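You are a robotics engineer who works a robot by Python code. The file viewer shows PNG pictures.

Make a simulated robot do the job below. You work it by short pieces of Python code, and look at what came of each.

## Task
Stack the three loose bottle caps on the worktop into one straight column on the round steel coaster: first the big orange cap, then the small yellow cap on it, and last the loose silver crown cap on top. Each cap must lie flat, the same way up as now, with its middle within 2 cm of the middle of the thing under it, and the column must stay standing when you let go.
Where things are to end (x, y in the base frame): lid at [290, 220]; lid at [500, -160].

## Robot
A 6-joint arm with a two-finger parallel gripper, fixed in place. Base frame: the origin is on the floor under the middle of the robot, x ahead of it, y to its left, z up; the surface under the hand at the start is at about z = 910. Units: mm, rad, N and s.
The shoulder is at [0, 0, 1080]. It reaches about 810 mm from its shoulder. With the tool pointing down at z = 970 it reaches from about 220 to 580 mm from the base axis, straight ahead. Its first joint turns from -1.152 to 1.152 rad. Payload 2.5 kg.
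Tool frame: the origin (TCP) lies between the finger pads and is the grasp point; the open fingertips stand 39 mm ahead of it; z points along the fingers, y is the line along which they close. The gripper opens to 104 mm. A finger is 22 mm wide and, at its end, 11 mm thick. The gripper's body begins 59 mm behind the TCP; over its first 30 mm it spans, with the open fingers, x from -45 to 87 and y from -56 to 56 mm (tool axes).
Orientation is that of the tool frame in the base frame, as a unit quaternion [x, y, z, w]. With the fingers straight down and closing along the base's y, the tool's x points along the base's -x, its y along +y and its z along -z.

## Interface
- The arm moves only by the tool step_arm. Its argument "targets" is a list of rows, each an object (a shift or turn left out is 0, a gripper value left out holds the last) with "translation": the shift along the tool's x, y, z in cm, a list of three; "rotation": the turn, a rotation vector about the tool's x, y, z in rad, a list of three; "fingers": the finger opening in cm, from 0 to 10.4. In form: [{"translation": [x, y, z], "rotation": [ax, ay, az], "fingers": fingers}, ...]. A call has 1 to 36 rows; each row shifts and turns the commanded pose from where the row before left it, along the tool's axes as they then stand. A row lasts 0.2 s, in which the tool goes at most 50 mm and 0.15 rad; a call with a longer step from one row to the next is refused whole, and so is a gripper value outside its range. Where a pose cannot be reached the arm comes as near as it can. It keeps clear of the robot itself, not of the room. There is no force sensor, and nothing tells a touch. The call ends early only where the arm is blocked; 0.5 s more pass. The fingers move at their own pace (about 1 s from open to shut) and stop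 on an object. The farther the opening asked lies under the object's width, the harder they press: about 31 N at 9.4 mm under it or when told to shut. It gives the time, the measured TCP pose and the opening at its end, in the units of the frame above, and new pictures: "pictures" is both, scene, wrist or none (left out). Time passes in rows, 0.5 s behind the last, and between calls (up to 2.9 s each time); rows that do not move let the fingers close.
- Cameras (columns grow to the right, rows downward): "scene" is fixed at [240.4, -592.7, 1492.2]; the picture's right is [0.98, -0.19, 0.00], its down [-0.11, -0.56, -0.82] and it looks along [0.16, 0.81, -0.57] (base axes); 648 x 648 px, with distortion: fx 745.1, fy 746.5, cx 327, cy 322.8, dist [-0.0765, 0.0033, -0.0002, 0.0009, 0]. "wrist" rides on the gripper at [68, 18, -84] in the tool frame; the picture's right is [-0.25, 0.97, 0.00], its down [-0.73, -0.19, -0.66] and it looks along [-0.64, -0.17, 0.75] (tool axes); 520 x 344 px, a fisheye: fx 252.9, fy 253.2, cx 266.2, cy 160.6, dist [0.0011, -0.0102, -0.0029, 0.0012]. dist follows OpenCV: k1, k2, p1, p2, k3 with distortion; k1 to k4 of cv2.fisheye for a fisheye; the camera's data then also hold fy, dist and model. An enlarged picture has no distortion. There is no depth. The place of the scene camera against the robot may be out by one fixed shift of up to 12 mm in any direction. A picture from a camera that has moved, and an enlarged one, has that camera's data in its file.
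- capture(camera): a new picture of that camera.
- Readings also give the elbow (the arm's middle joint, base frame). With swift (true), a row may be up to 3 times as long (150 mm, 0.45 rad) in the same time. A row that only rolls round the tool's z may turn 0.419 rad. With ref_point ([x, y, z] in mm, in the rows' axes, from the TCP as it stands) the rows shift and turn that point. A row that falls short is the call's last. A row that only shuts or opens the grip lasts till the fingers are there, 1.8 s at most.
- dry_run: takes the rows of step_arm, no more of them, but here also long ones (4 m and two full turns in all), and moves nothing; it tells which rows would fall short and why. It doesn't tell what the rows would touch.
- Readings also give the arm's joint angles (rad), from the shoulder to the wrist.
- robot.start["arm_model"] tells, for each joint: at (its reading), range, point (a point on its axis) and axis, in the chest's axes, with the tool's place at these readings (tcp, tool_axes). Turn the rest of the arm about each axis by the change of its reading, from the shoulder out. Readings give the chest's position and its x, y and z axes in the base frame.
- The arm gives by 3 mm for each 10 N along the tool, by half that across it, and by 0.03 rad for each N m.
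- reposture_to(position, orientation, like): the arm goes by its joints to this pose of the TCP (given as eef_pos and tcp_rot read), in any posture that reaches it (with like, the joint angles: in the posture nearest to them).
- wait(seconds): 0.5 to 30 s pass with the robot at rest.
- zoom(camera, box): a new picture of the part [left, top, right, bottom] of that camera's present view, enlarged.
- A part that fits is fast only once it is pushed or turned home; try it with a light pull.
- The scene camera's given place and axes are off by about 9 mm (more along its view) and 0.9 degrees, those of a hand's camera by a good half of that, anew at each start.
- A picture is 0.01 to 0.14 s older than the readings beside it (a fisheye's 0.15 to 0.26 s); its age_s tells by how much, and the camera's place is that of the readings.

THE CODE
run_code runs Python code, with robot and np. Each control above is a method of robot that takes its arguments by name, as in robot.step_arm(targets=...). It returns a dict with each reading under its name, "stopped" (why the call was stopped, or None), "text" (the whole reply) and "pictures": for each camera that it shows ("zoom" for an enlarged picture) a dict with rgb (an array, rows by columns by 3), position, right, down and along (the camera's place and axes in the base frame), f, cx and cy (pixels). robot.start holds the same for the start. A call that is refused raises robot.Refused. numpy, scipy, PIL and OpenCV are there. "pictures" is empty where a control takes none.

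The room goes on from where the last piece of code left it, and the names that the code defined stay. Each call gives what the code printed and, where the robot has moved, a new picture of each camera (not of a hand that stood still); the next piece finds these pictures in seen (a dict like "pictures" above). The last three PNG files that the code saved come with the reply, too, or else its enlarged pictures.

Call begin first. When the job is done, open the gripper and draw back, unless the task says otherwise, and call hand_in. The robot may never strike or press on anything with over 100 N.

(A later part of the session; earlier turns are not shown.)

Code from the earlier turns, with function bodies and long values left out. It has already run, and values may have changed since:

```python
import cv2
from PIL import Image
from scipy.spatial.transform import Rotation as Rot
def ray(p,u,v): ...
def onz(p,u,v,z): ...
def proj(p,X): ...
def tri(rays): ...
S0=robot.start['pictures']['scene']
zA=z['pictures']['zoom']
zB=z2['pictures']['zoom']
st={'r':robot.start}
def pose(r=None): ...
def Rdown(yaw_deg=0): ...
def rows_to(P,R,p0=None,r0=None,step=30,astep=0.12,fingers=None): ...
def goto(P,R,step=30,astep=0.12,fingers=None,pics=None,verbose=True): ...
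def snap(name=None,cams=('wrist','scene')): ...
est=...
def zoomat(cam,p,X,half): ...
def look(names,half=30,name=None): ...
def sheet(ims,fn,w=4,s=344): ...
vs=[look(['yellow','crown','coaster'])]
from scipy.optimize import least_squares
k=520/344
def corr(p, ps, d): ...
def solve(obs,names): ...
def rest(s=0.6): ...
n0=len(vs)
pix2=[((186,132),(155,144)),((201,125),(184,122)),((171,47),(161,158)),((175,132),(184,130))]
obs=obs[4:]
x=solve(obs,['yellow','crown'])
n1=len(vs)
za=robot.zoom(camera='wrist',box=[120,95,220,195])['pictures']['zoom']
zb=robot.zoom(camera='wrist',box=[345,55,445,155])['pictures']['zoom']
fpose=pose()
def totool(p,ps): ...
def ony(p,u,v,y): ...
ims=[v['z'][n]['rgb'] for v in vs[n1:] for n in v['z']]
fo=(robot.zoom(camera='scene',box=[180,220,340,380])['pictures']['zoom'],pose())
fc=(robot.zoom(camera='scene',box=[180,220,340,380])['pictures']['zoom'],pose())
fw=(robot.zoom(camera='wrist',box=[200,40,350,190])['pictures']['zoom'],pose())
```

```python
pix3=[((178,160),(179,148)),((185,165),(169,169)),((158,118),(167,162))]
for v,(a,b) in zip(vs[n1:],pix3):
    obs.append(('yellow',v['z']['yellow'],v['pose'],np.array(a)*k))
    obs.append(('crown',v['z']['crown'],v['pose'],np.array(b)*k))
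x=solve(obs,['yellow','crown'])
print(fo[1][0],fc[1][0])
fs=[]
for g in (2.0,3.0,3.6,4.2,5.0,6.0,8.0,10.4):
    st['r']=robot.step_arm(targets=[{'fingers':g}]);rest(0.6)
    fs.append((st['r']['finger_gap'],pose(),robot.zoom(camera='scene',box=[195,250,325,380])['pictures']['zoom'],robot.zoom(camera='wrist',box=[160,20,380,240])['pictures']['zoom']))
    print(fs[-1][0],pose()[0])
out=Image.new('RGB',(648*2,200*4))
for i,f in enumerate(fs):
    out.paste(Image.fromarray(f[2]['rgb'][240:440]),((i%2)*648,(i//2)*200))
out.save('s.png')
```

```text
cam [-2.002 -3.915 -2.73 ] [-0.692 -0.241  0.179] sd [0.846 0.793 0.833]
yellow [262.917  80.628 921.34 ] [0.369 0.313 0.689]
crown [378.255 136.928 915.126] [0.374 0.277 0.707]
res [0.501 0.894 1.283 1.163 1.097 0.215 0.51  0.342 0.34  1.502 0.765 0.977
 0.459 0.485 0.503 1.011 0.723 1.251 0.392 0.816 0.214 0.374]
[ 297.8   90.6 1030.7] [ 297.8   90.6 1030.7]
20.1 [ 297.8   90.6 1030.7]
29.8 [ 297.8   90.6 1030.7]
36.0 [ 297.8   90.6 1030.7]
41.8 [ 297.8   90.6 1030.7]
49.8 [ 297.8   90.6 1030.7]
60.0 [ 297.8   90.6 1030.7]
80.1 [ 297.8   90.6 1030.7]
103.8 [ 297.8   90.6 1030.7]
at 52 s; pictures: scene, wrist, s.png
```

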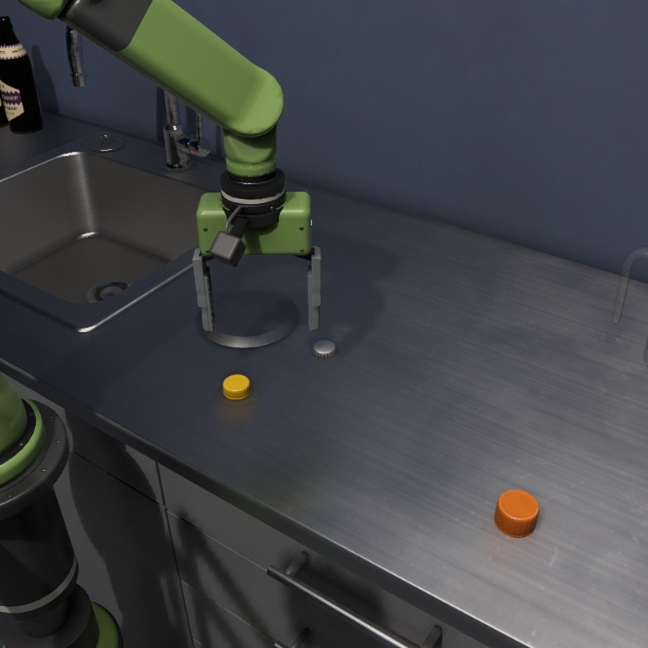

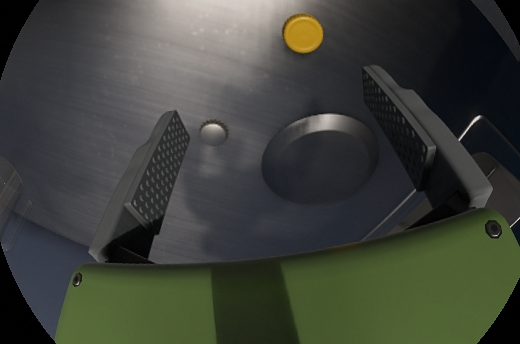

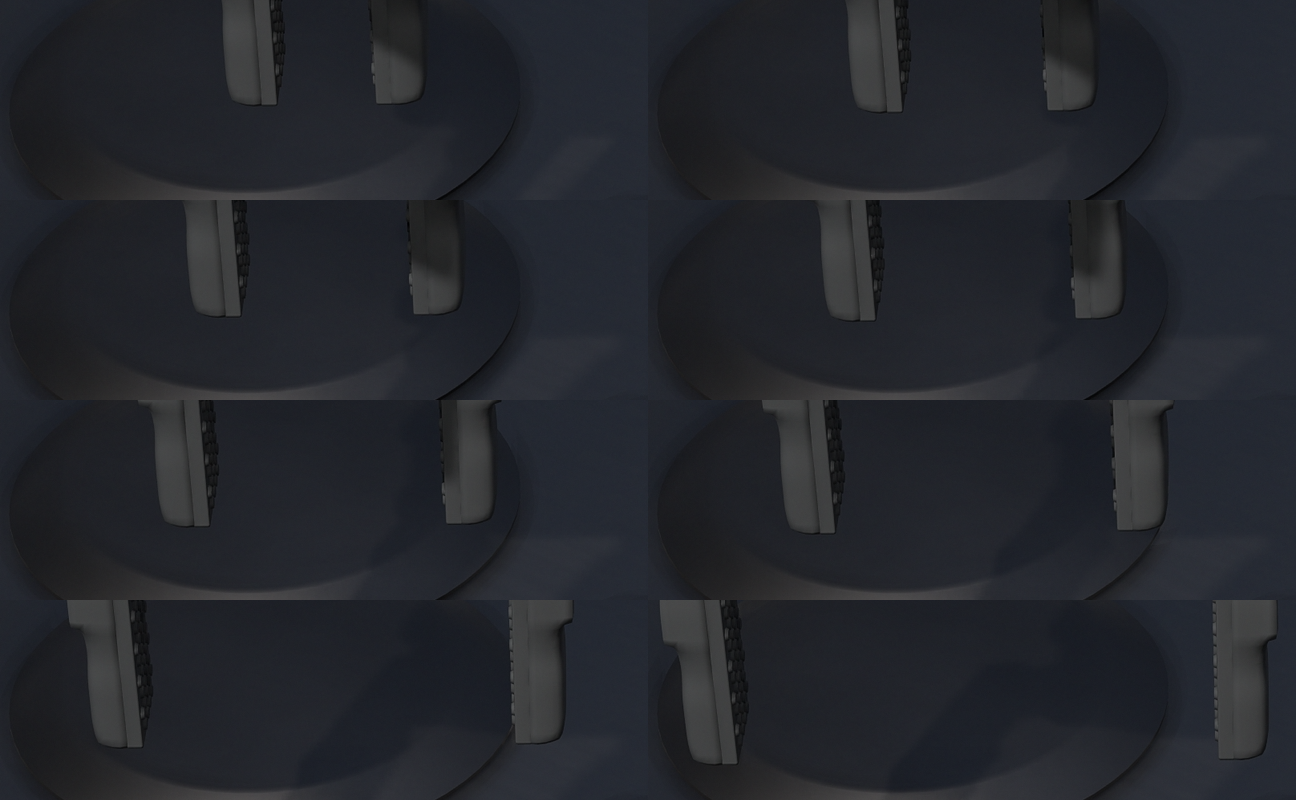

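```python
def tipz(g): return 39-0.194*(104-g)
d=x[:6]
A=totool(corr(za,fpose,d),fpose);B=totool(corr(zb,fpose,d),fpose)
print(ony(A,314,111,-53),ony(A,387,243,-53),ony(B,83,155,53),ony(B,80,291,53))
A=totool(corr(*fw,d),fw[1])
def onx(p,u,v,xx):
    o,dd=ray(p,u,v); return o+dd*(xx-o[0])/dd[0]
print(onx(A,125,248,11),onx(A,165,354,-11),onx(A,328,199,11),tipz(30))
def ortho(p,c,half,z,n=500):
    # picture of plane z; right=+x, up=+y
    g=np.linspace(-half,half,n)
    X,Y=np.meshgrid(c[0]+g,c[1]-g)
    uv=proj(p,np.stack([X.ravel(),Y.ravel(),np.full(X.size,z)],1)).reshape(n,n,2).astype(np.float32)
    return cv2.remap(p['rgb'],uv[...,0],uv[...,1],cv2.INTER_LINEAR)
def grid(im,half,step=10):
    im=im.copy();n=im.shape[0]
    for t in np.arange(-(half//step)*step,half+.1,step):
        i=int(round((t+half)/(2*half)*(n-1)))
        col=(255,0,0) if abs(t)<1e-6 else (0,255,255)
        im[i,::4]=col;im[::4,i]=col
    return im
ims=[]
for i in (3,8,9,5,4,2):
    v=vs[i];ims.append(grid(ortho(corr(v['z']['coaster'],v['pose'],d),[290,220],80,909),80,20))
sheet(ims,'s.png',w=3,s=500)
```

```text
[ 12.264 -53.     36.549] [ -8.866 -53.     35.915] [11.181 53.    37.114] [-10.934  53.     37.618]
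[ 11.    -16.361  26.263] [-11.    -16.845  27.138] [11.    16.183 25.692] 24.644
at 52 s; pictures: s.png
```

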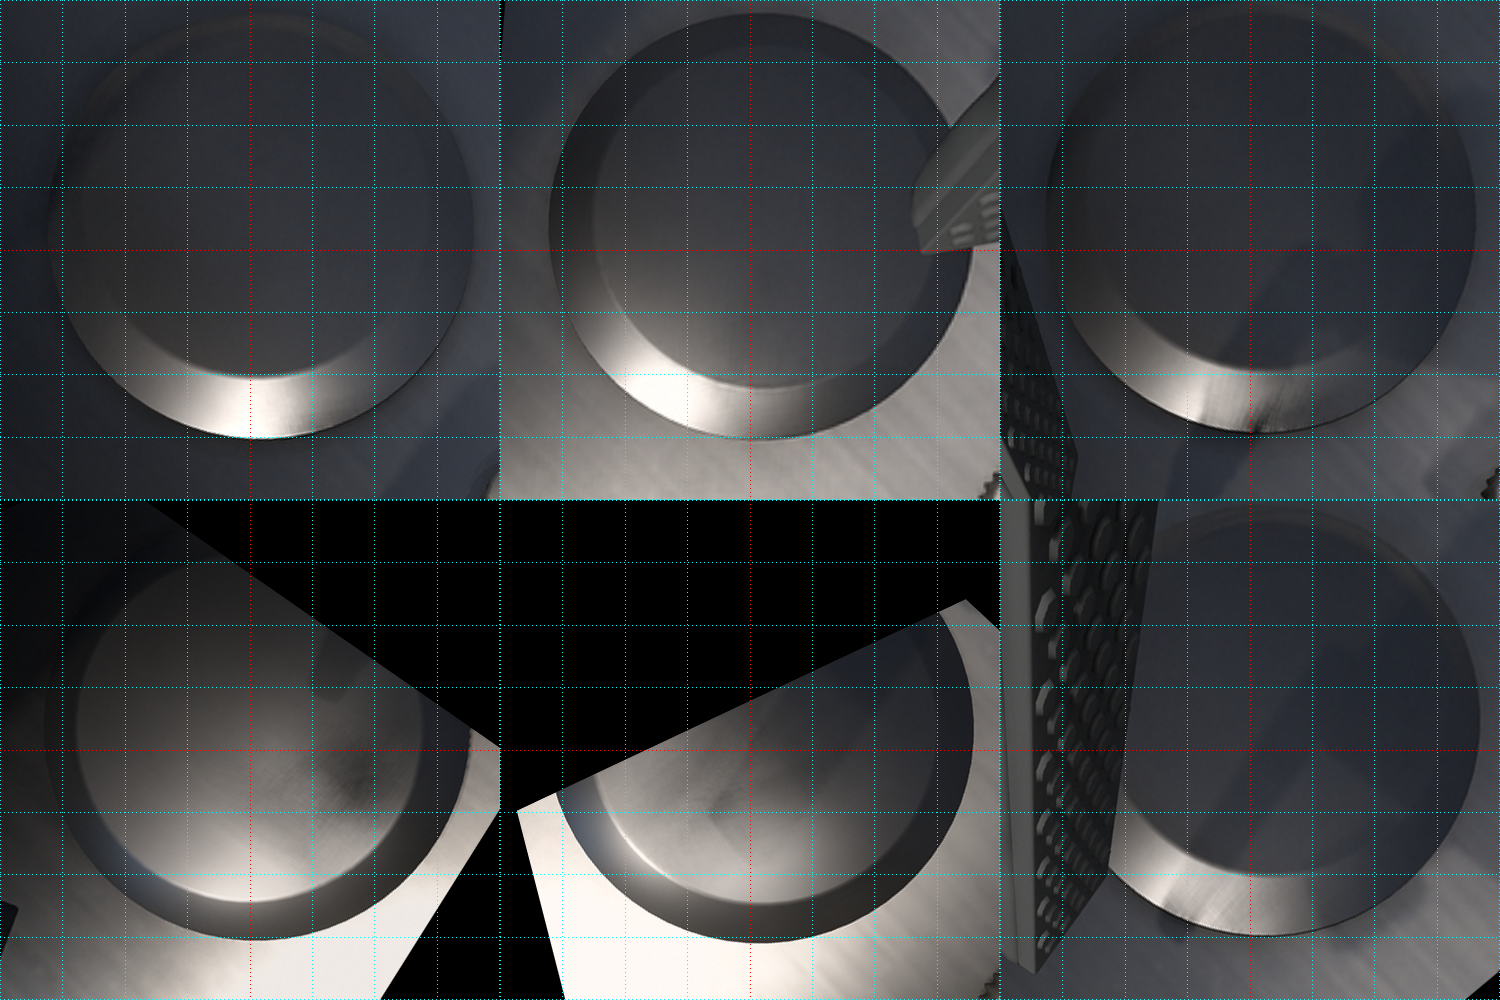

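```python
est['yellow']=x[6:9];est['crown']=x[9:12];est['coaster']=np.array([293,227,918.])
est['orange']=np.array([500,-160,930.])
n2=len(vs)
for P,y in [([480,-165,1040],40),([500,-150,1030],-30),([520,-130,1040],-100)]:
    r=goto(P,Rdown(y),astep=0.14); print(rest(1)[0])
    vs.append(look(['orange'],half=45))
ims=[v['z'][n]['rgb'] for v in vs[n2:] for n in v['z']]
sheet(ims,'s.png',w=3,s=520)
```

```text
t 54.7 pos [ 479.7 -165.1 1040. ] err [-0.3 -0.1  0. ] roterr [-0.003 -0.003 -0.   ] gap 103.8 stopped None
[ 479.6 -164.9 1040. ]
t 57.9 pos [ 501.7 -151.7 1029.1] err [ 1.7 -1.7 -0.9] roterr [ 0.002 -0.001 -0.007] gap 103.8 stopped None
[ 501.6 -151.6 1029.2]
t 61.1 pos [ 520.3 -127.5 1040.2] err [0.3 2.5 0.2] roterr [ 0.002  0.001 -0.001] gap 103.8 stopped None
[ 520.2 -127.7 1040.2]
at 62 s; pictures: scene, wrist, s.png
```

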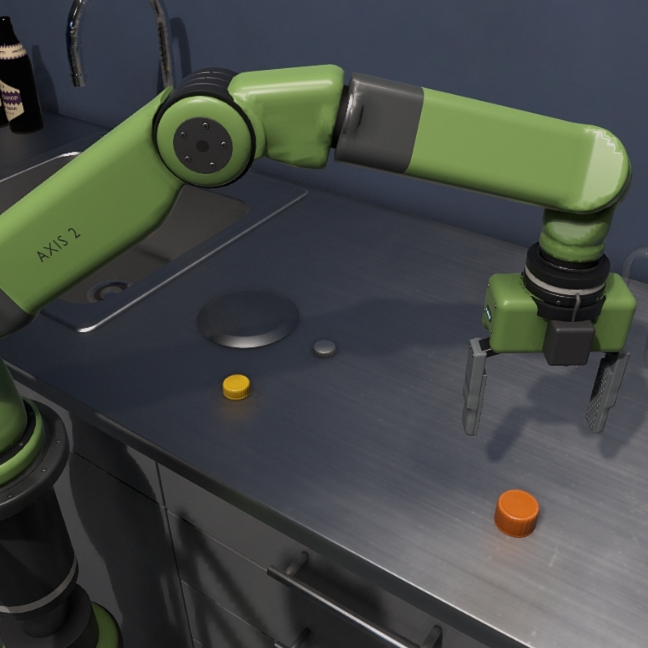

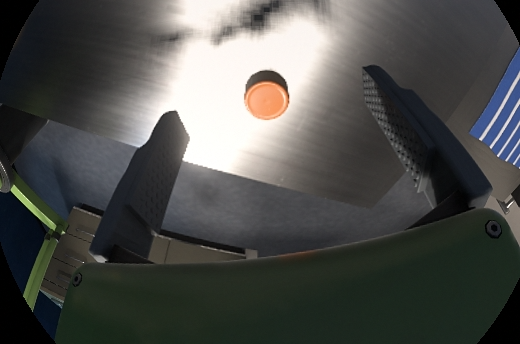

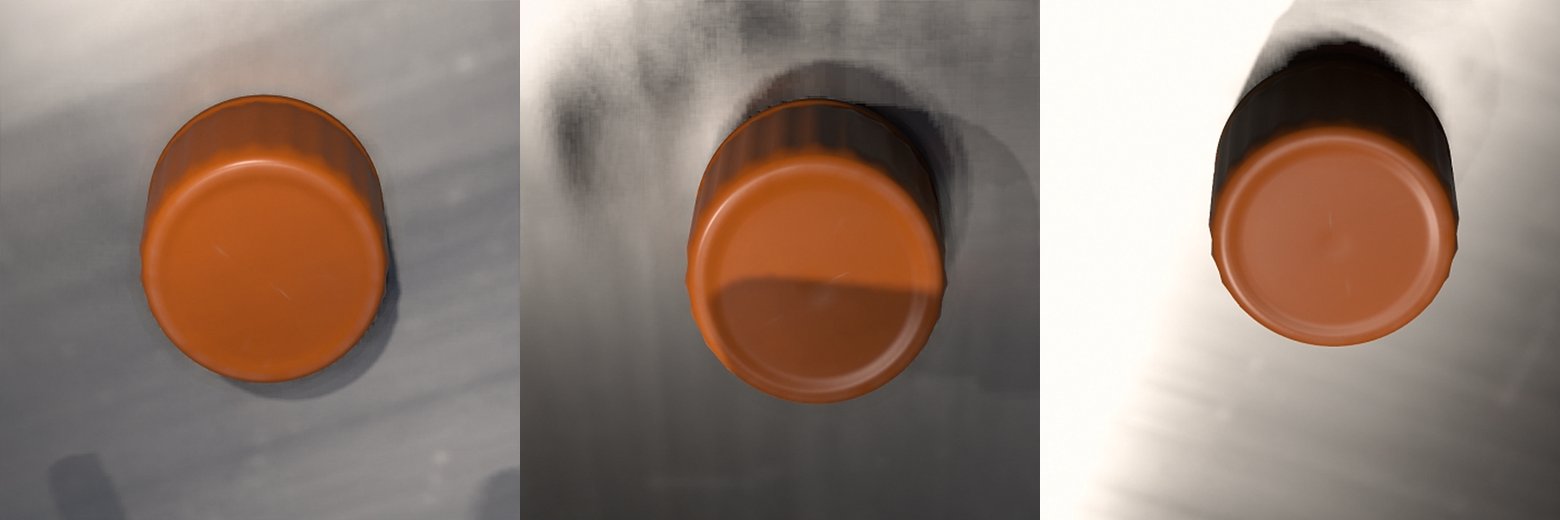

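```python
for v,a in zip(vs[n2:],[(263,272),(295,284),(294,241)]):
    obs.append(('orange',v['z']['orange'],v['pose'],np.array(a,float)))
x=solve(obs,['yellow','crown','orange']);d=x[:6]
est['yellow']=x[6:9];est['crown']=x[9:12];est['orange']=x[12:15]
def circ(c,r,z,n=120):
    t=np.linspace(0,2*np.pi,n);return np.stack([c[0]+r*np.cos(t),c[1]+r*np.sin(t),np.full(n,z)],1)
def draw(p,curves,col=(0,255,0)):
    im=p['rgb'].copy()
    for c in curves:
        for u,w in proj(p,c):
            if abs(u)<5000 and abs(w)<5000: cv2.circle(im,(int(round(u)),int(round(w))),1,col,-1)
    return im
# scene camera fit: points = cap top centres + fingertips
sobs=[(zA,(184,461),est['yellow']),(zA,(468,343),est['crown']),(zB,(339,257),est['orange'])]
def T(ps,v): return ps[0]+ps[1].apply(v)
sobs+=[(fs[-1][2],(89,405),T(fs[-1][1],[11,53,39])),(fs[-1][2],(571,399),T(fs[-1][1],[11,-53,39]))]
sobs+=[(fs[0][2],(276,345),T(fs[0][1],[11,11,tipz(20)])),(fs[0][2],(376,343),T(fs[0][1],[11,-11,tipz(20)]))]
I=(np.zeros(3),Rot.identity())
def rs(e):
    out=[]
    for p,uv,X in sobs:
        o,dd=ray(corr(p,I,e),*uv);out+=list(np.cross(X-o,dd)/0.7)
    return np.array(out+list(e[:3]/10)+list(e[3:]/0.012))
s=least_squares(rs,np.zeros(6),x_scale=[1,1,1,.005,.005,.005]);ds=s.x
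print(ds,np.linalg.norm(s.fun[:-6].reshape(-1,3),axis=1)*.7)
ZT=908.5
ims=[]
def W(i,n): return corr(vs[i]['z'][n],vs[i]['pose'],d)
o=est['orange'];ye=est['yellow'];cr=est['crown']
ims.append(draw(W(n2,'orange'),[circ(o,17,o[2]),circ(o,20,ZT)]))
ims.append(draw(corr(zB,I,ds),[circ(o,17,o[2]),circ(o,20,ZT)]))
ims.append(draw(corr(zA,I,ds),[circ(ye,13,ye[2],40),circ(ye,16,ZT,40),circ(cr,13,cr[2],40),circ(cr,16,ZT,40),circ([293,227],68,ZT+1),circ([293,227],55,918)]))
ims.append(draw(W(n1+1,'yellow'),[circ(ye,13,ye[2],60),circ(ye,16,ZT,60)]))
ims.append(draw(W(n1,'crown'),[circ(cr,13,cr[2],60),circ(cr,16,ZT,60)]))
ims.append(draw(W(9,'crown'),[circ(cr,13,cr[2],60),circ(cr,16,ZT,60)]))
sheet(ims,'s.png',w=3,s=520)
```

```text
cam [-1.554 -4.165 -2.982] [-0.724 -0.294  0.127] sd [0.83  0.755 0.826]
yellow [262.823  80.469 921.249] [0.365 0.303 0.686]
crown [378.365 136.975 915.066] [0.37  0.277 0.705]
orange [ 504.078 -159.929  931.537] [0.336 0.344 1.088]
res [0.549 0.953 1.259 1.153 1.1   0.225 0.564 0.431 0.44  1.484 0.708 0.888
 0.502 0.55  0.434 0.956 0.746 1.245 0.383 0.819 0.221 0.424 0.876 0.963
 0.129]
[ -4.397  12.354 -15.85   -0.015   0.004  -0.01 ] [1.143 0.585 0.566 0.362 0.105 0.434 0.438]
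at 62 s; pictures: s.png
```

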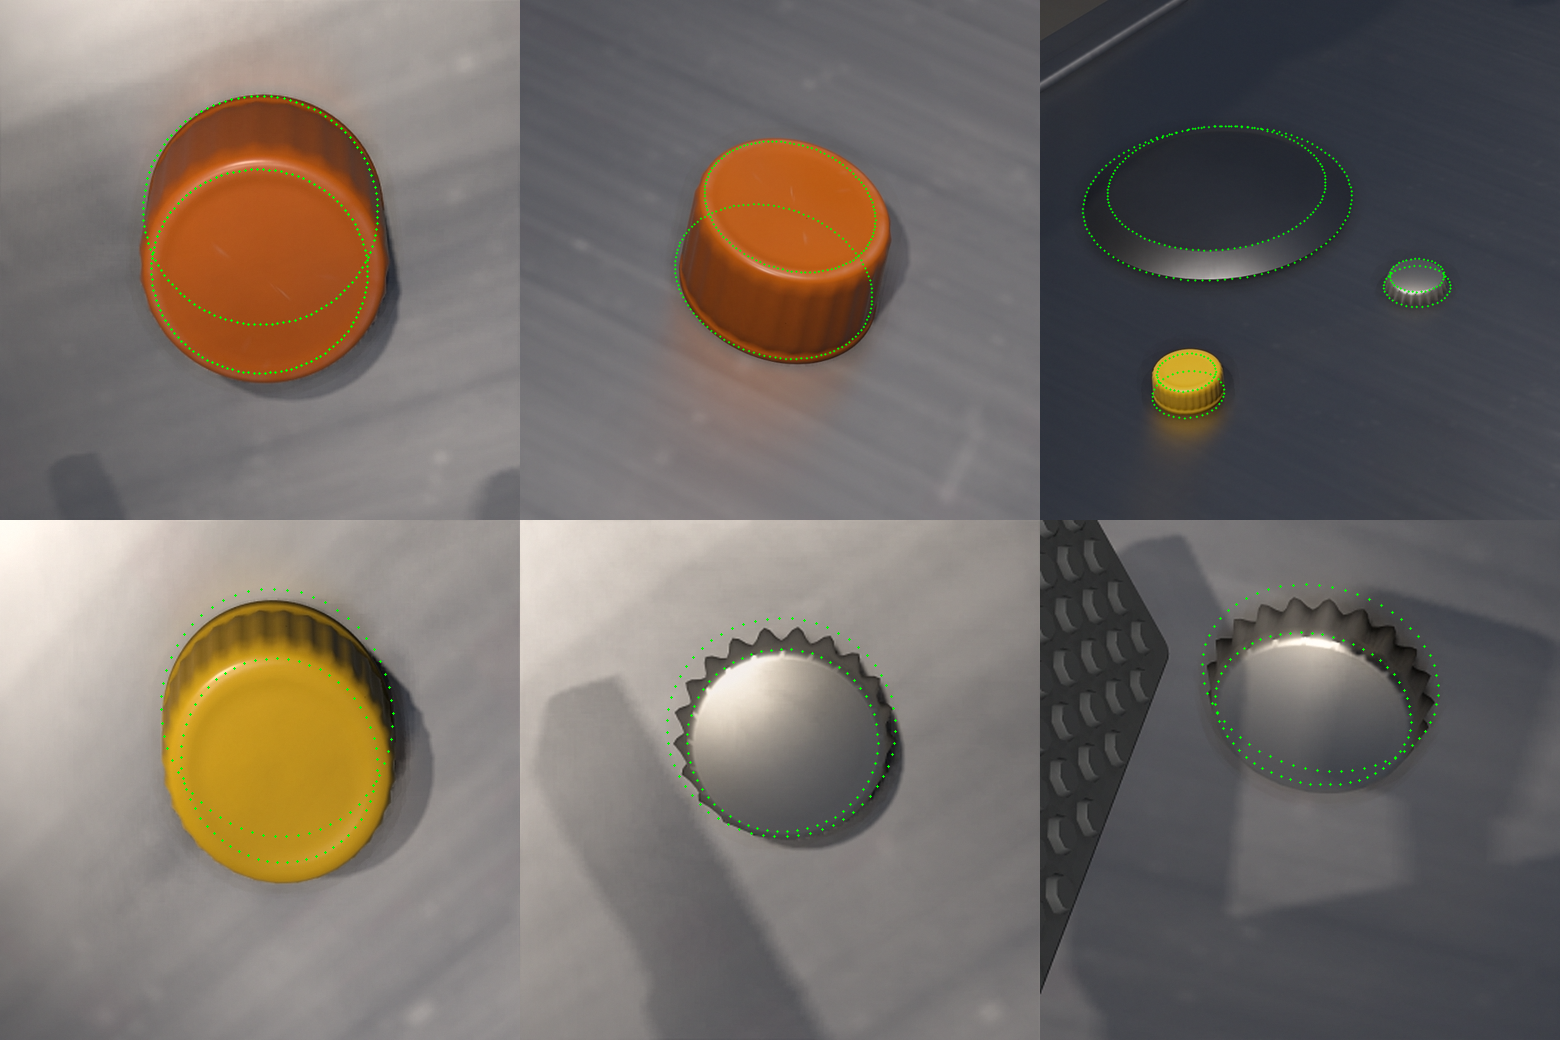

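```python
cmd=list(pose());log=[]
def move(P,R=None,step=30,astep=0.14,fingers=None,w=0.6):
    R=cmd[1] if R is None else R
    rows=rows_to(P,R,p0=cmd[0],r0=cmd[1],step=step,astep=astep,fingers=fingers)
    r=robot.step_arm(targets=rows);st['r']=r
    cmd[0]=np.array(P,float);cmd[1]=R
    stp=r['stopped']
    if w: rest(w)
    p,q=pose();e=p-cmd[0];er=(q*R.inv()).as_rotvec();log.append((e,er))
    print('pos',p,'err',e,'rot',er,'gap',st['r']['finger_gap'],'stopped',stp)
    if stp: raise RuntimeError(r['text'])
def grip(g,w=0.6):
    st['r']=robot.step_arm(targets=[{'fingers':g/10}]);rest(w)
    print('gap',st['r']['finger_gap'],'pos',pose()[0],'err',pose()[0]-cmd[0])
def sz(X,half=54):
    Sx=corr(S0,I,ds);u,w_=proj(Sx,np.array(X,float))[0]
    l=int(np.clip(round(u-half),0,648-2*half));t=int(np.clip(round(w_-half),0,648-2*half))
    return corr(robot.zoom(camera='scene',box=[l,t,l+2*half,t+2*half])['pictures']['zoom'],I,ds)
def wz(box=[180,30,360,210]):
    return corr(robot.zoom(camera='wrist',box=box)['pictures']['zoom'],pose(),d)
o=est['orange']
move([o[0],o[1],1030],Rdown(-20))
move([o[0],o[1],1010],Rdown(60),fingers=5.6)
move([o[0],o[1],990])
move([o[0],o[1],972],step=10)
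a=sz(o);b=wz()
sheet([a['rgb'],draw(b,[circ(o,17,o[2],40),circ(o,20,909,40)])],'s.png',s=648)
```

```text
pos [ 503.9 -160.2 1030.4] err [-0.178 -0.271  0.4  ] rot [ 0.004 -0.001 -0.009] gap 103.8 stopped None
pos [ 504.1 -160.7 1011.3] err [ 0.022 -0.771  1.3  ] rot [ 0.003  0.002 -0.007] gap 56.0 stopped None
pos [ 503.9 -161.4  992.1] err [-0.178 -1.471  2.1  ] rot [ 0.003  0.002 -0.007] gap 56.0 stopped None
pos [ 504.3 -160.3  972.7] err [ 0.222 -0.371  0.7  ] rot [ 0.003  0.002 -0.007] gap 56.0 stopped None
at 71 s; pictures: scene, wrist, s.png
```

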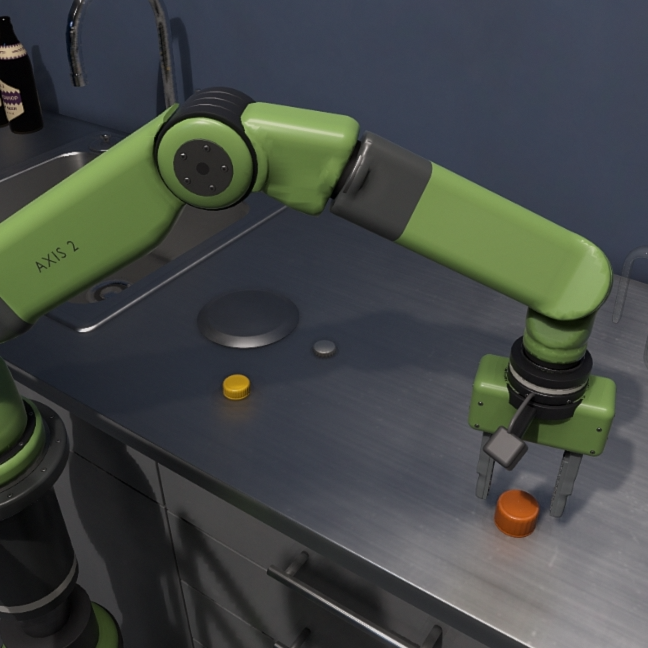

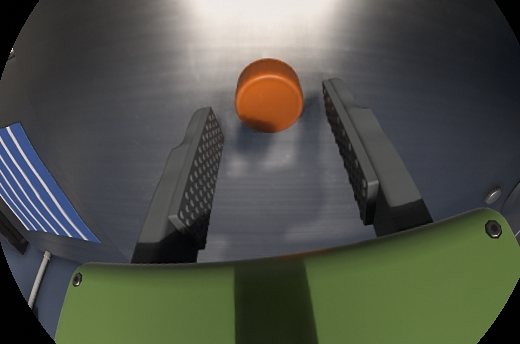

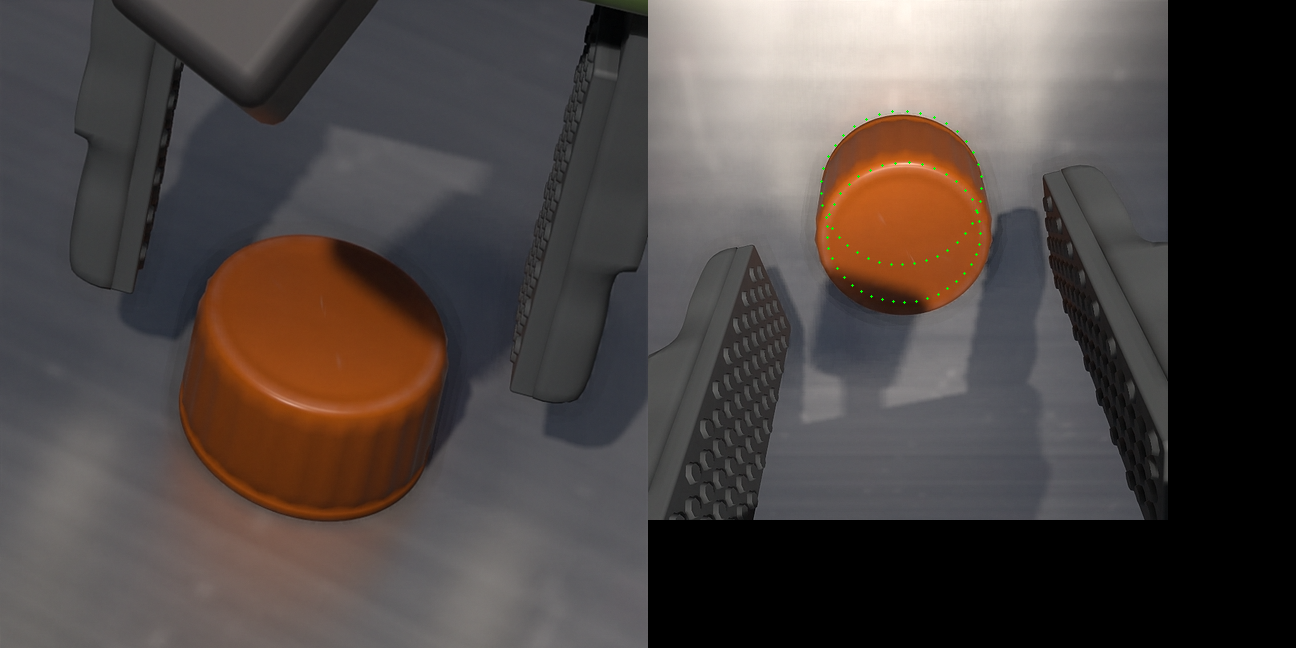

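```python
def rebase(n=4,rot=True):
    e=np.mean([l[0] for l in log[-n:]],0);er=np.mean([l[1] for l in log[-n:]],0)
    cmd[0]=cmd[0]+e
    if rot: cmd[1]=Rot.from_rotvec(er)*cmd[1]
    log.clear();print('rebased',e,er)
rebase(4)
move([o[0],o[1],955],Rdown(60),step=8)
move([o[0],o[1],944],step=5)
a=sz(o)
grip(45);grip(34)
a2=sz(o);b=wz()
sheet([a['rgb'],a2['rgb'],b['rgb']],'s.png',s=520)
```

```text
rebased [-0.028 -0.721  1.125] [ 0.004  0.001 -0.008]
pos [ 504.3 -160.4  954. ] err [ 0.222 -0.471 -1.   ] rot [ 0.003 -0.001  0.003] gap 56.0 stopped None
pos [ 503.6 -159.8  943.3] err [-0.478  0.129 -0.7  ] rot [ 0.003 -0.001  0.003] gap 56.0 stopped None
gap 45.2 pos [ 503.7 -159.5  943.4] err [-0.378  0.429 -0.6  ]
gap 40.0 pos [ 503.7 -159.5  943.3] err [-0.378  0.429 -0.7  ]
at 77 s; pictures: scene, wrist, s.png
```

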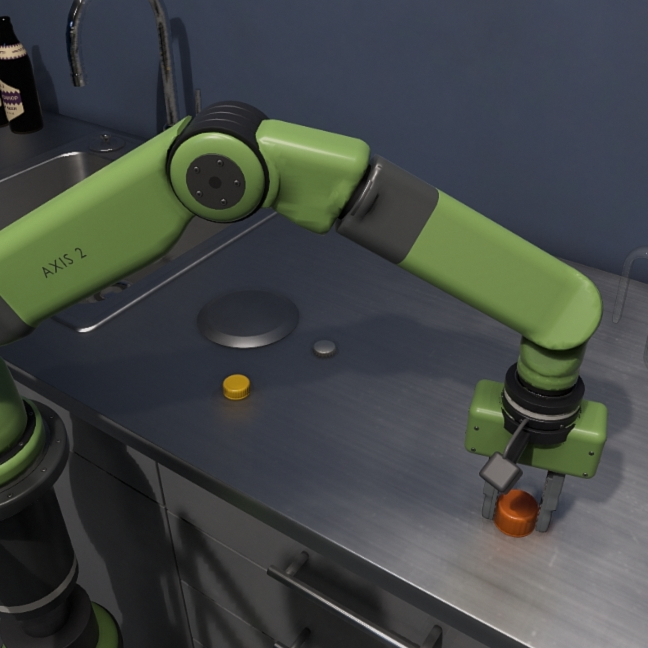

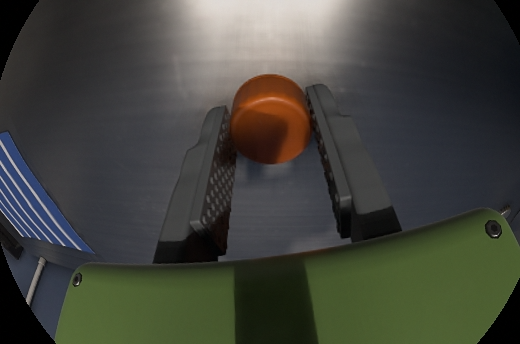

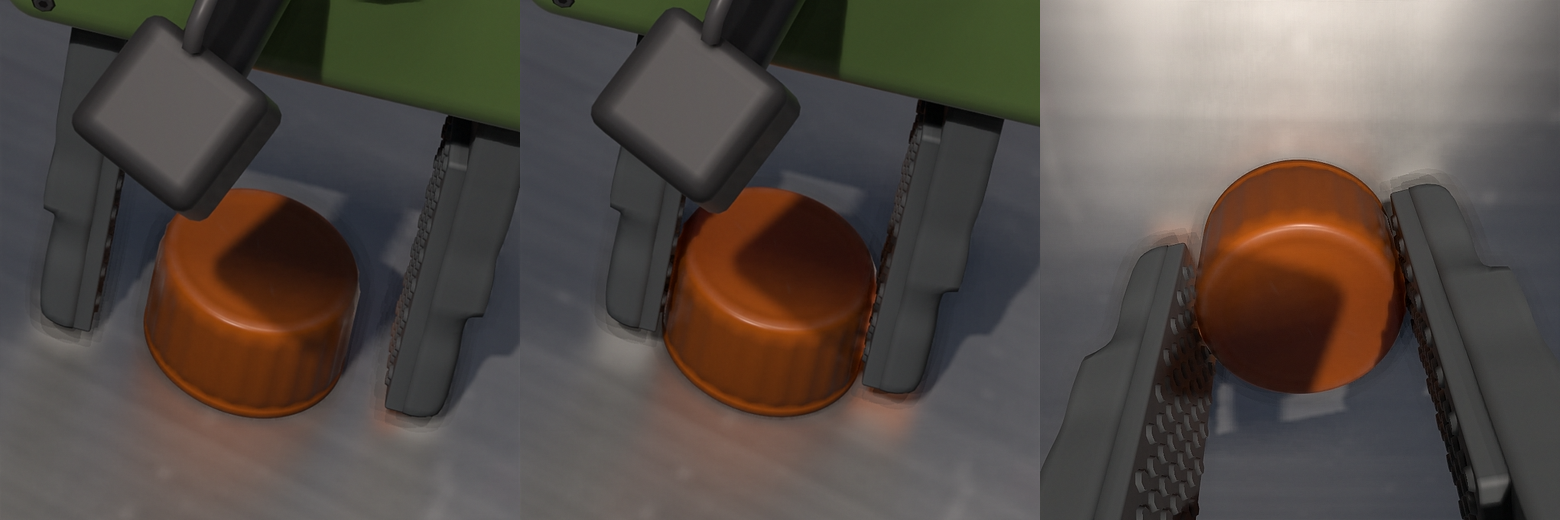

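```python
zgrab_o=943.6
move([o[0],o[1],965],step=7,w=0)
move([o[0],o[1],1010],step=20)
b1=wz()
E=[(3,1,179.1,-1),(8,1,175.9,-1),(8,0,239.8,-1),(8,1,286.5,1),(9,1,181,-1),(5,1,171.1,-1),(5,0,234.7,-1),(5,0,345,1),(4,1,170.5,-1),(2,1,179.4,-1)]
def rc(q):
    out=[]
    for i,ax,val,sg in E:
        C=W(i,'coaster')['position']
        out.append(C[ax]+(q[ax]+sg*q[2]-C[ax])*(C[2]-909)/(C[2]-q[3])-val)
    return out
s=least_squares(rc,[293,227,55,918]);print(s.x,s.fun)
co=s.x
move([co[0],co[1],1010],Rdown(80),step=25)
move([co[0],co[1],975],step=12)
a=sz([co[0],co[1],930]);b=wz()
sheet([b1['rgb'],b['rgb'],a['rgb']],'s.png',s=520)
```

```text
pos [ 504.2 -160.6  963.3] err [ 0.122 -0.671 -1.7  ] rot [-0.007  0.     0.002] gap 40.0 stopped None
pos [ 504.  -158.4 1008.1] err [-0.078  1.529 -1.9  ] rot [-0.005  0.001  0.002] gap 40.0 stopped None
[292.926 226.66   53.494 918.092] [ 1.08  -0.451 -0.203 -0.682 -0.502  0.165 -0.474  0.675  0.354  0.03 ]
pos [ 290.4  224.4 1007.9] err [-2.526 -2.26  -2.1  ] rot [-0.003 -0.003  0.   ] gap 40.0 stopped None
pos [290.2 225.1 971.8] err [-2.726 -1.56  -3.2  ] rot [-0.003 -0.003  0.   ] gap 40.0 stopped None
at 86 s; pictures: scene, wrist, s.png
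```

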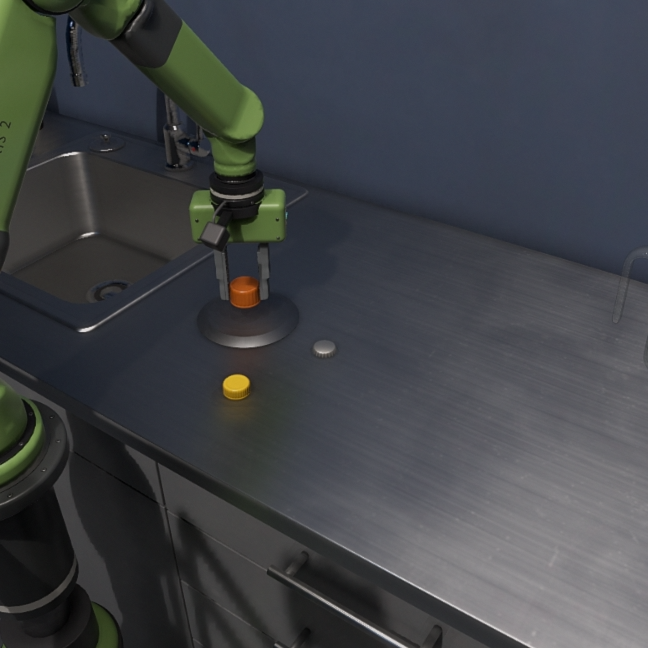

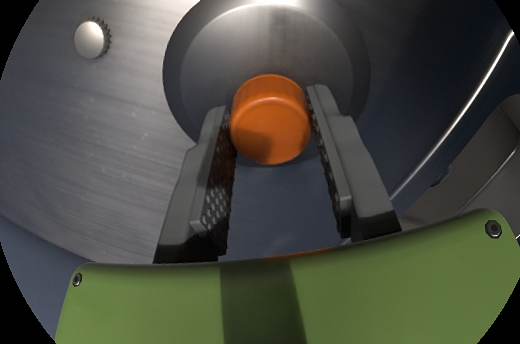

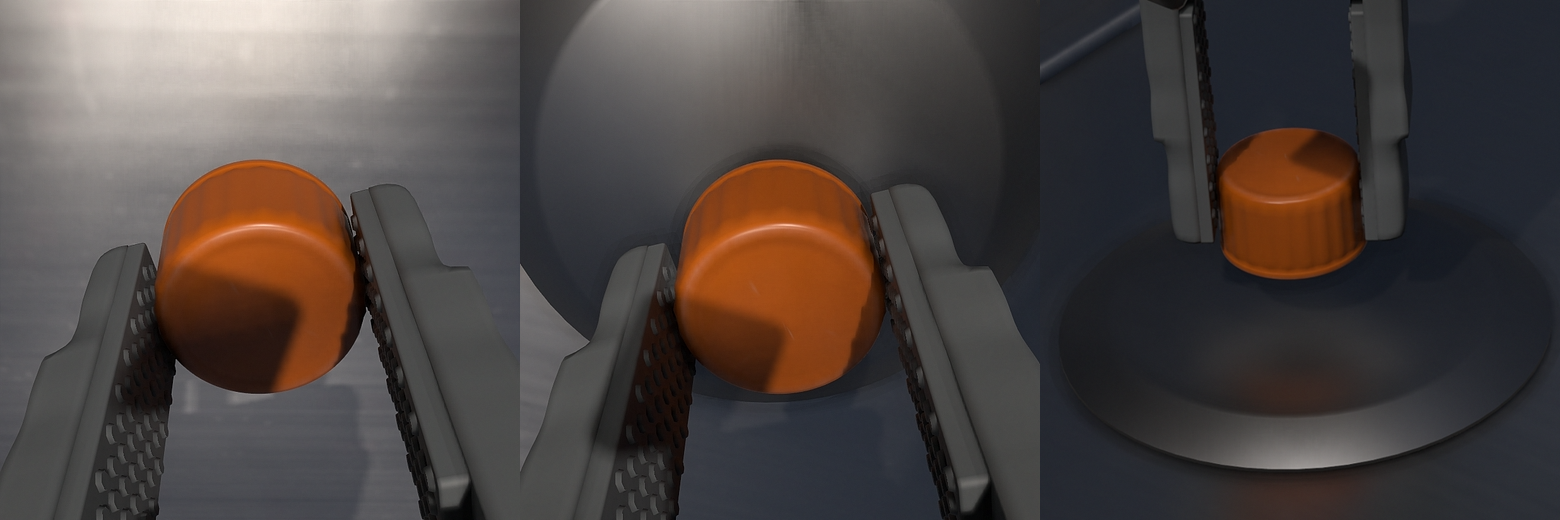

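```python
rebase(2)
move([co[0],co[1],963],Rdown(80),step=5)
rebase(1,rot=False)
move([co[0],co[1],956],step=4)
a=sz([co[0],co[1],925],half=36);b=wz()
Image.fromarray(draw(a,[circ(co,20.3,918,40),circ(co,53.5,918)])).save('s.png')
```

```text
rebased [-2.626 -1.91  -2.65 ] [-0.003 -0.003  0.   ]
pos [292.7 228.4 962.6] err [-0.226  1.74  -0.4  ] rot [-0.003 -0.003  0.   ] gap 40.0 stopped None
rebased [-0.226  1.74  -0.4  ] [-0.003 -0.003  0.   ]
pos [292.8 226.6 954.8] err [-0.126 -0.06  -1.2  ] rot [-0.003 -0.003  0.   ] gap 40.0 stopped None
at 89 s; pictures: scene, wrist, s.png
```

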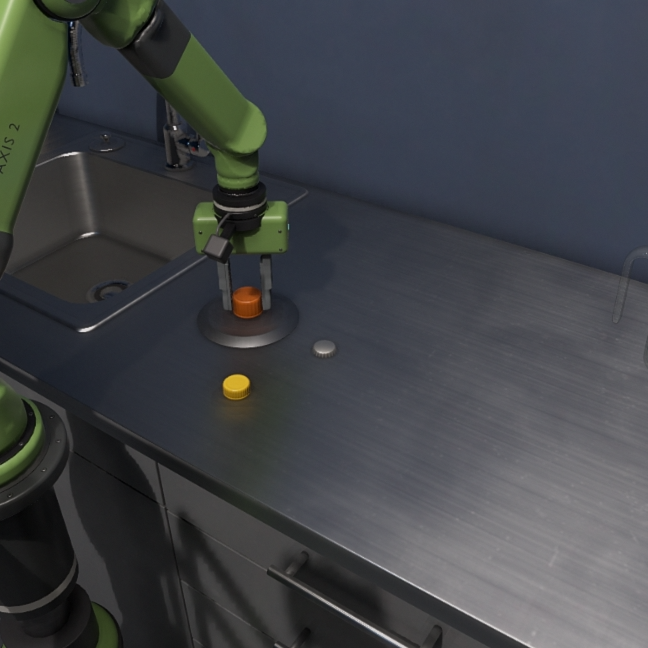

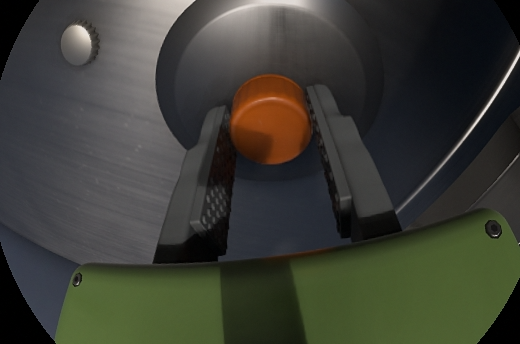

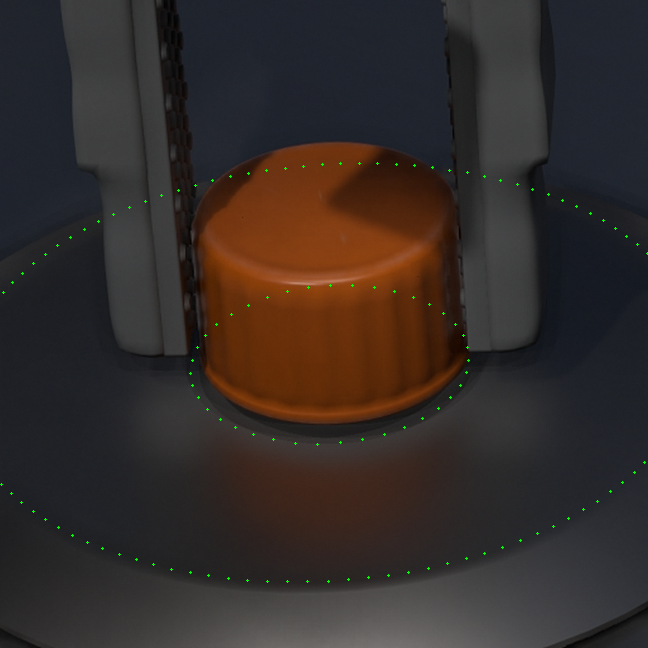

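```python
def dz(mm,w=0.6):
    move(cmd[0]+[0,0,mm],step=2,w=w)
def edge(p,col):
    im=p['rgb'].astype(float);r_,g_,b_=im[...,0],im[...,1],im[...,2]
    m=((r_-b_)>45)
    n,lab,stt,cen=cv2.connectedComponentsWithStats(m.astype(np.uint8))
    i=1+np.argmax(stt[1:,4]);return stt[i,:4],cen[i]
print(edge(a,'o'))
seq=[]
for i in range(3):
    dz(-1.5);a=sz([co[0],co[1],925],half=36);seq.append(a['rgb']);print(edge(a,'o'))
sheet(seq,'s.png',s=520)
```

```text
(array([198, 143, 266, 280], dtype=int32), array([323.963, 288.281]))
pos [293.6 226.9 954.8] err [0.674 0.24  0.3  ] rot [-0.003 -0.003  0.   ] gap 40.0 stopped None
(array([199, 150, 266, 280], dtype=int32), array([325.593, 294.761]))
pos [293.1 225.  952.6] err [ 0.174 -1.66  -0.4  ] rot [-0.003 -0.003  0.   ] gap 40.0 stopped None
(array([201, 161, 264, 281], dtype=int32), array([326.732, 306.188]))
pos [294.5 226.1 952.5] err [ 1.574 -0.56   1.   ] rot [-0.003  0.     0.   ] gap 40.0 stopped None
(array([205, 162, 264, 280], dtype=int32), array([331.047, 306.397]))
at 92 s; pictures: scene, wrist, s.png
```

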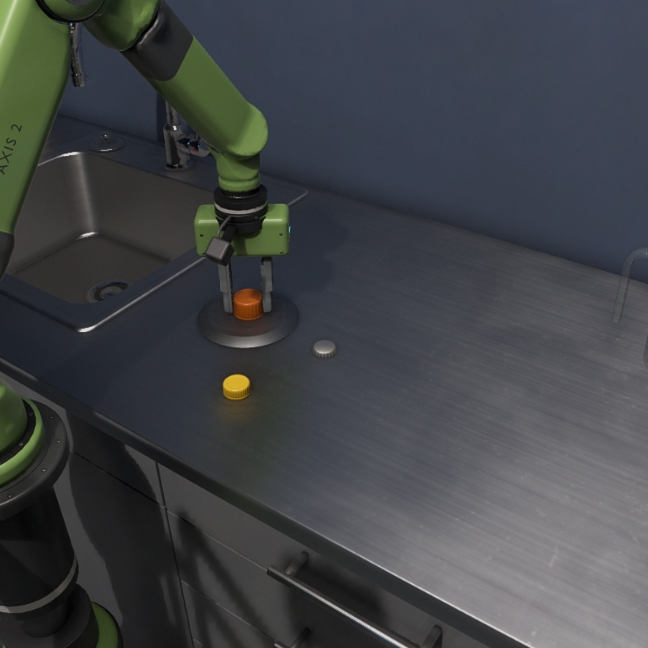

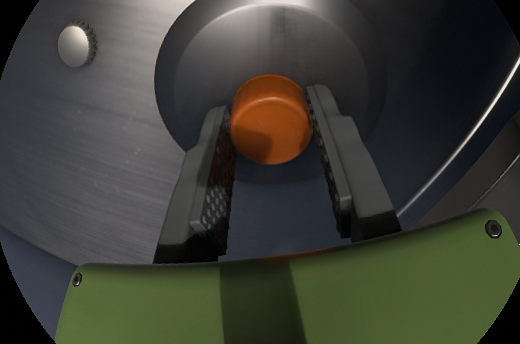

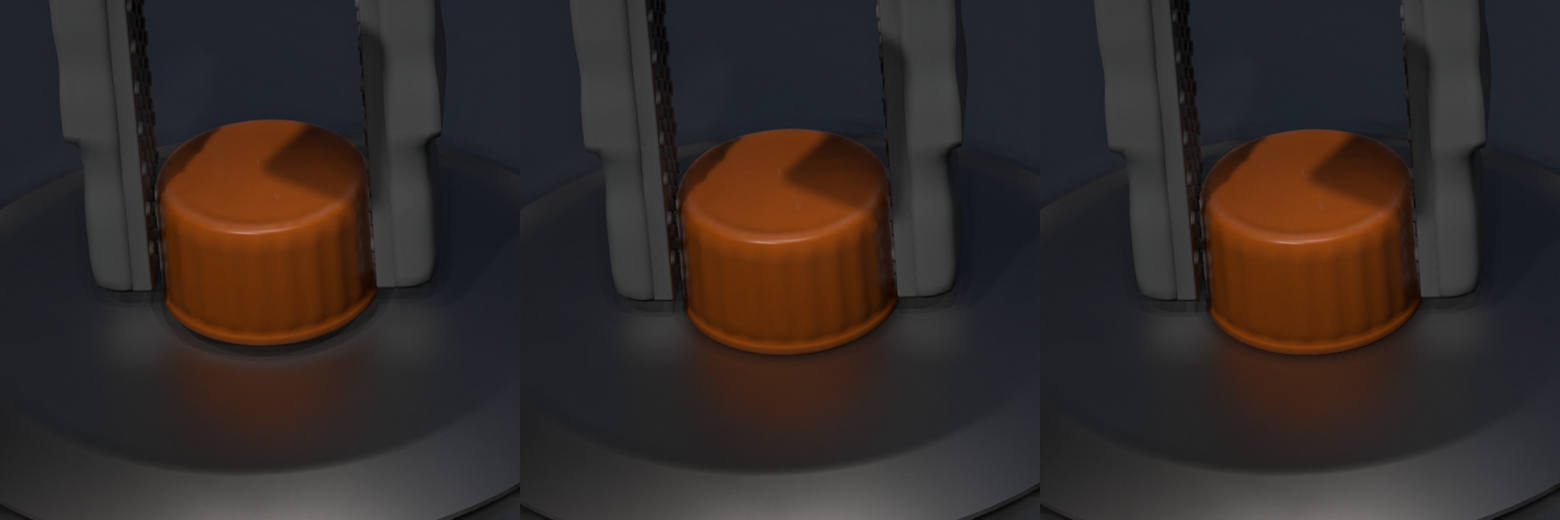

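```python
grip(43);grip(52)
move([co[0],co[1],975],step=8)
move([co[0],co[1],1020],step=20)
rebase(2)
vo=[look([],name='o1')];est['o2']=np.array([293.5,226,940.6])
vo[-1]['z']['o2']=zoomat('wrist',vo[-1]['wrist'],est['o2'],45)
ye=est['yellow']
move([ye[0],ye[1],1000],Rdown(80),step=25,fingers=4.4)
move([ye[0],ye[1],965],step=12)
a=sz(ye);b=wz();c=sz(est['o2'])
sheet([draw(corr(vo[-1]['z']['o2'],vo[-1]['pose'],d),[circ(est['o2'],17,940.6,40)]),draw(c,[circ(est['o2'],17,940.6,40)]),a['rgb'],draw(b,[circ(ye,13,ye[2],40),circ(ye,15.3,909,40)])],'s.png',w=2,s=520)
```

```text
gap 42.4 pos [293.6 227.3 951.3] err [ 0.674  0.64  -0.2  ]
gap 51.8 pos [293.6 227.3 951.3] err [ 0.674  0.64  -0.2  ]
pos [293.8 227.9 975.7] err [0.874 1.24  0.7  ] rot [-0.003  0.     0.   ] gap 51.8 stopped None
pos [ 294.2  225.9 1018.9] err [ 1.274 -0.76  -1.1  ] rot [-0.003  0.     0.   ] gap 51.8 stopped None
rebased [ 1.074  0.24  -0.2  ] [-0.003  0.     0.   ]
pos [263.   79.  999.7] err [ 0.177 -1.469 -0.3  ] rot [0.    0.    0.003] gap 43.6 stopped None
pos [264.5  81.2 964.6] err [ 1.677  0.731 -0.4  ] rot [0.    0.    0.003] gap 43.6 stopped None
at 102 s; pictures: scene, wrist, s.png
```

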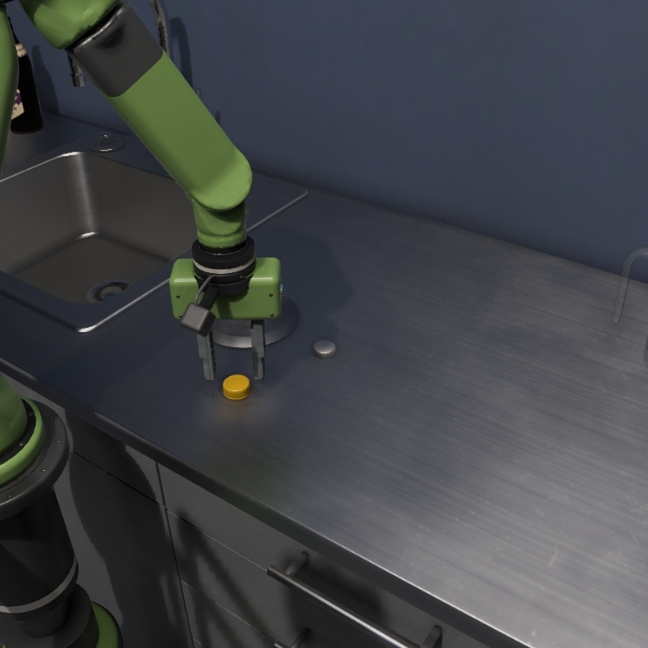

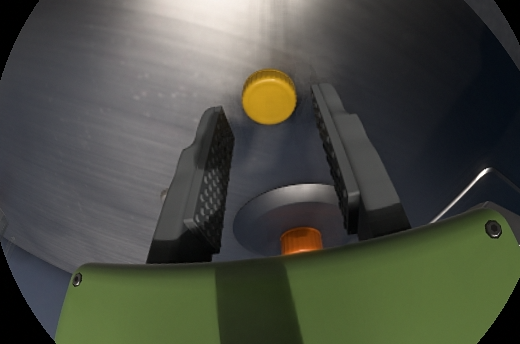

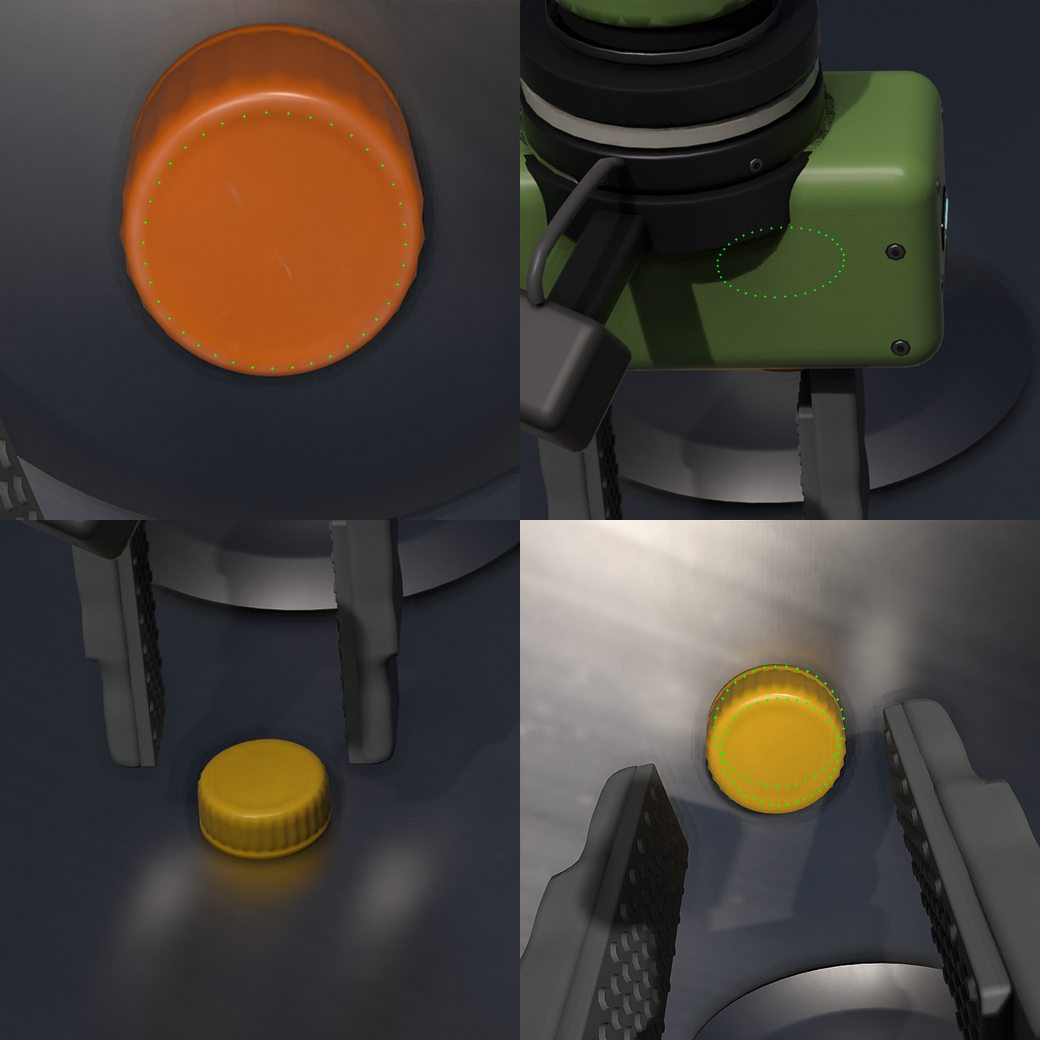

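```python
est['o2']=np.array([293.7,225.7,940.6])
rebase(2)
grip(39)
move([ye[0]+0.2,ye[1],950],Rdown(80),step=7)
move([ye[0]+0.2,ye[1],941],step=4)
a=sz(ye,36)
move([ye[0]+0.2,ye[1],937.5],step=2)
a1=sz(ye,36)
grip(25)
a2=sz(ye,36);b=wz()
zgrab_y=pose()[0].copy()
sheet([a['rgb'],a1['rgb'],a2['rgb'],b['rgb']],'s.png',w=2,s=520)
```

```text
rebased [ 0.927 -0.369 -0.35 ] [0.    0.    0.003]
gap 38.4 pos [264.5  81.2 964.6] err [ 0.75  1.1  -0.05]
pos [262.5  80.8 948.6] err [-0.523  0.331 -1.4  ] rot [0.    0.    0.003] gap 38.4 stopped None
pos [261.9  80.6 941.3] err [-1.123  0.131  0.3  ] rot [0.    0.    0.003] gap 38.4 stopped None
pos [262.2  80.9 938.4] err [-0.823  0.431  0.9  ] rot [ 0.003 -0.     0.003] gap 38.4 stopped None
gap 31.7 pos [262.2  80.9 938.4] err [-0.823  0.431  0.9  ]
at 109 s; pictures: scene, wrist, s.png
```

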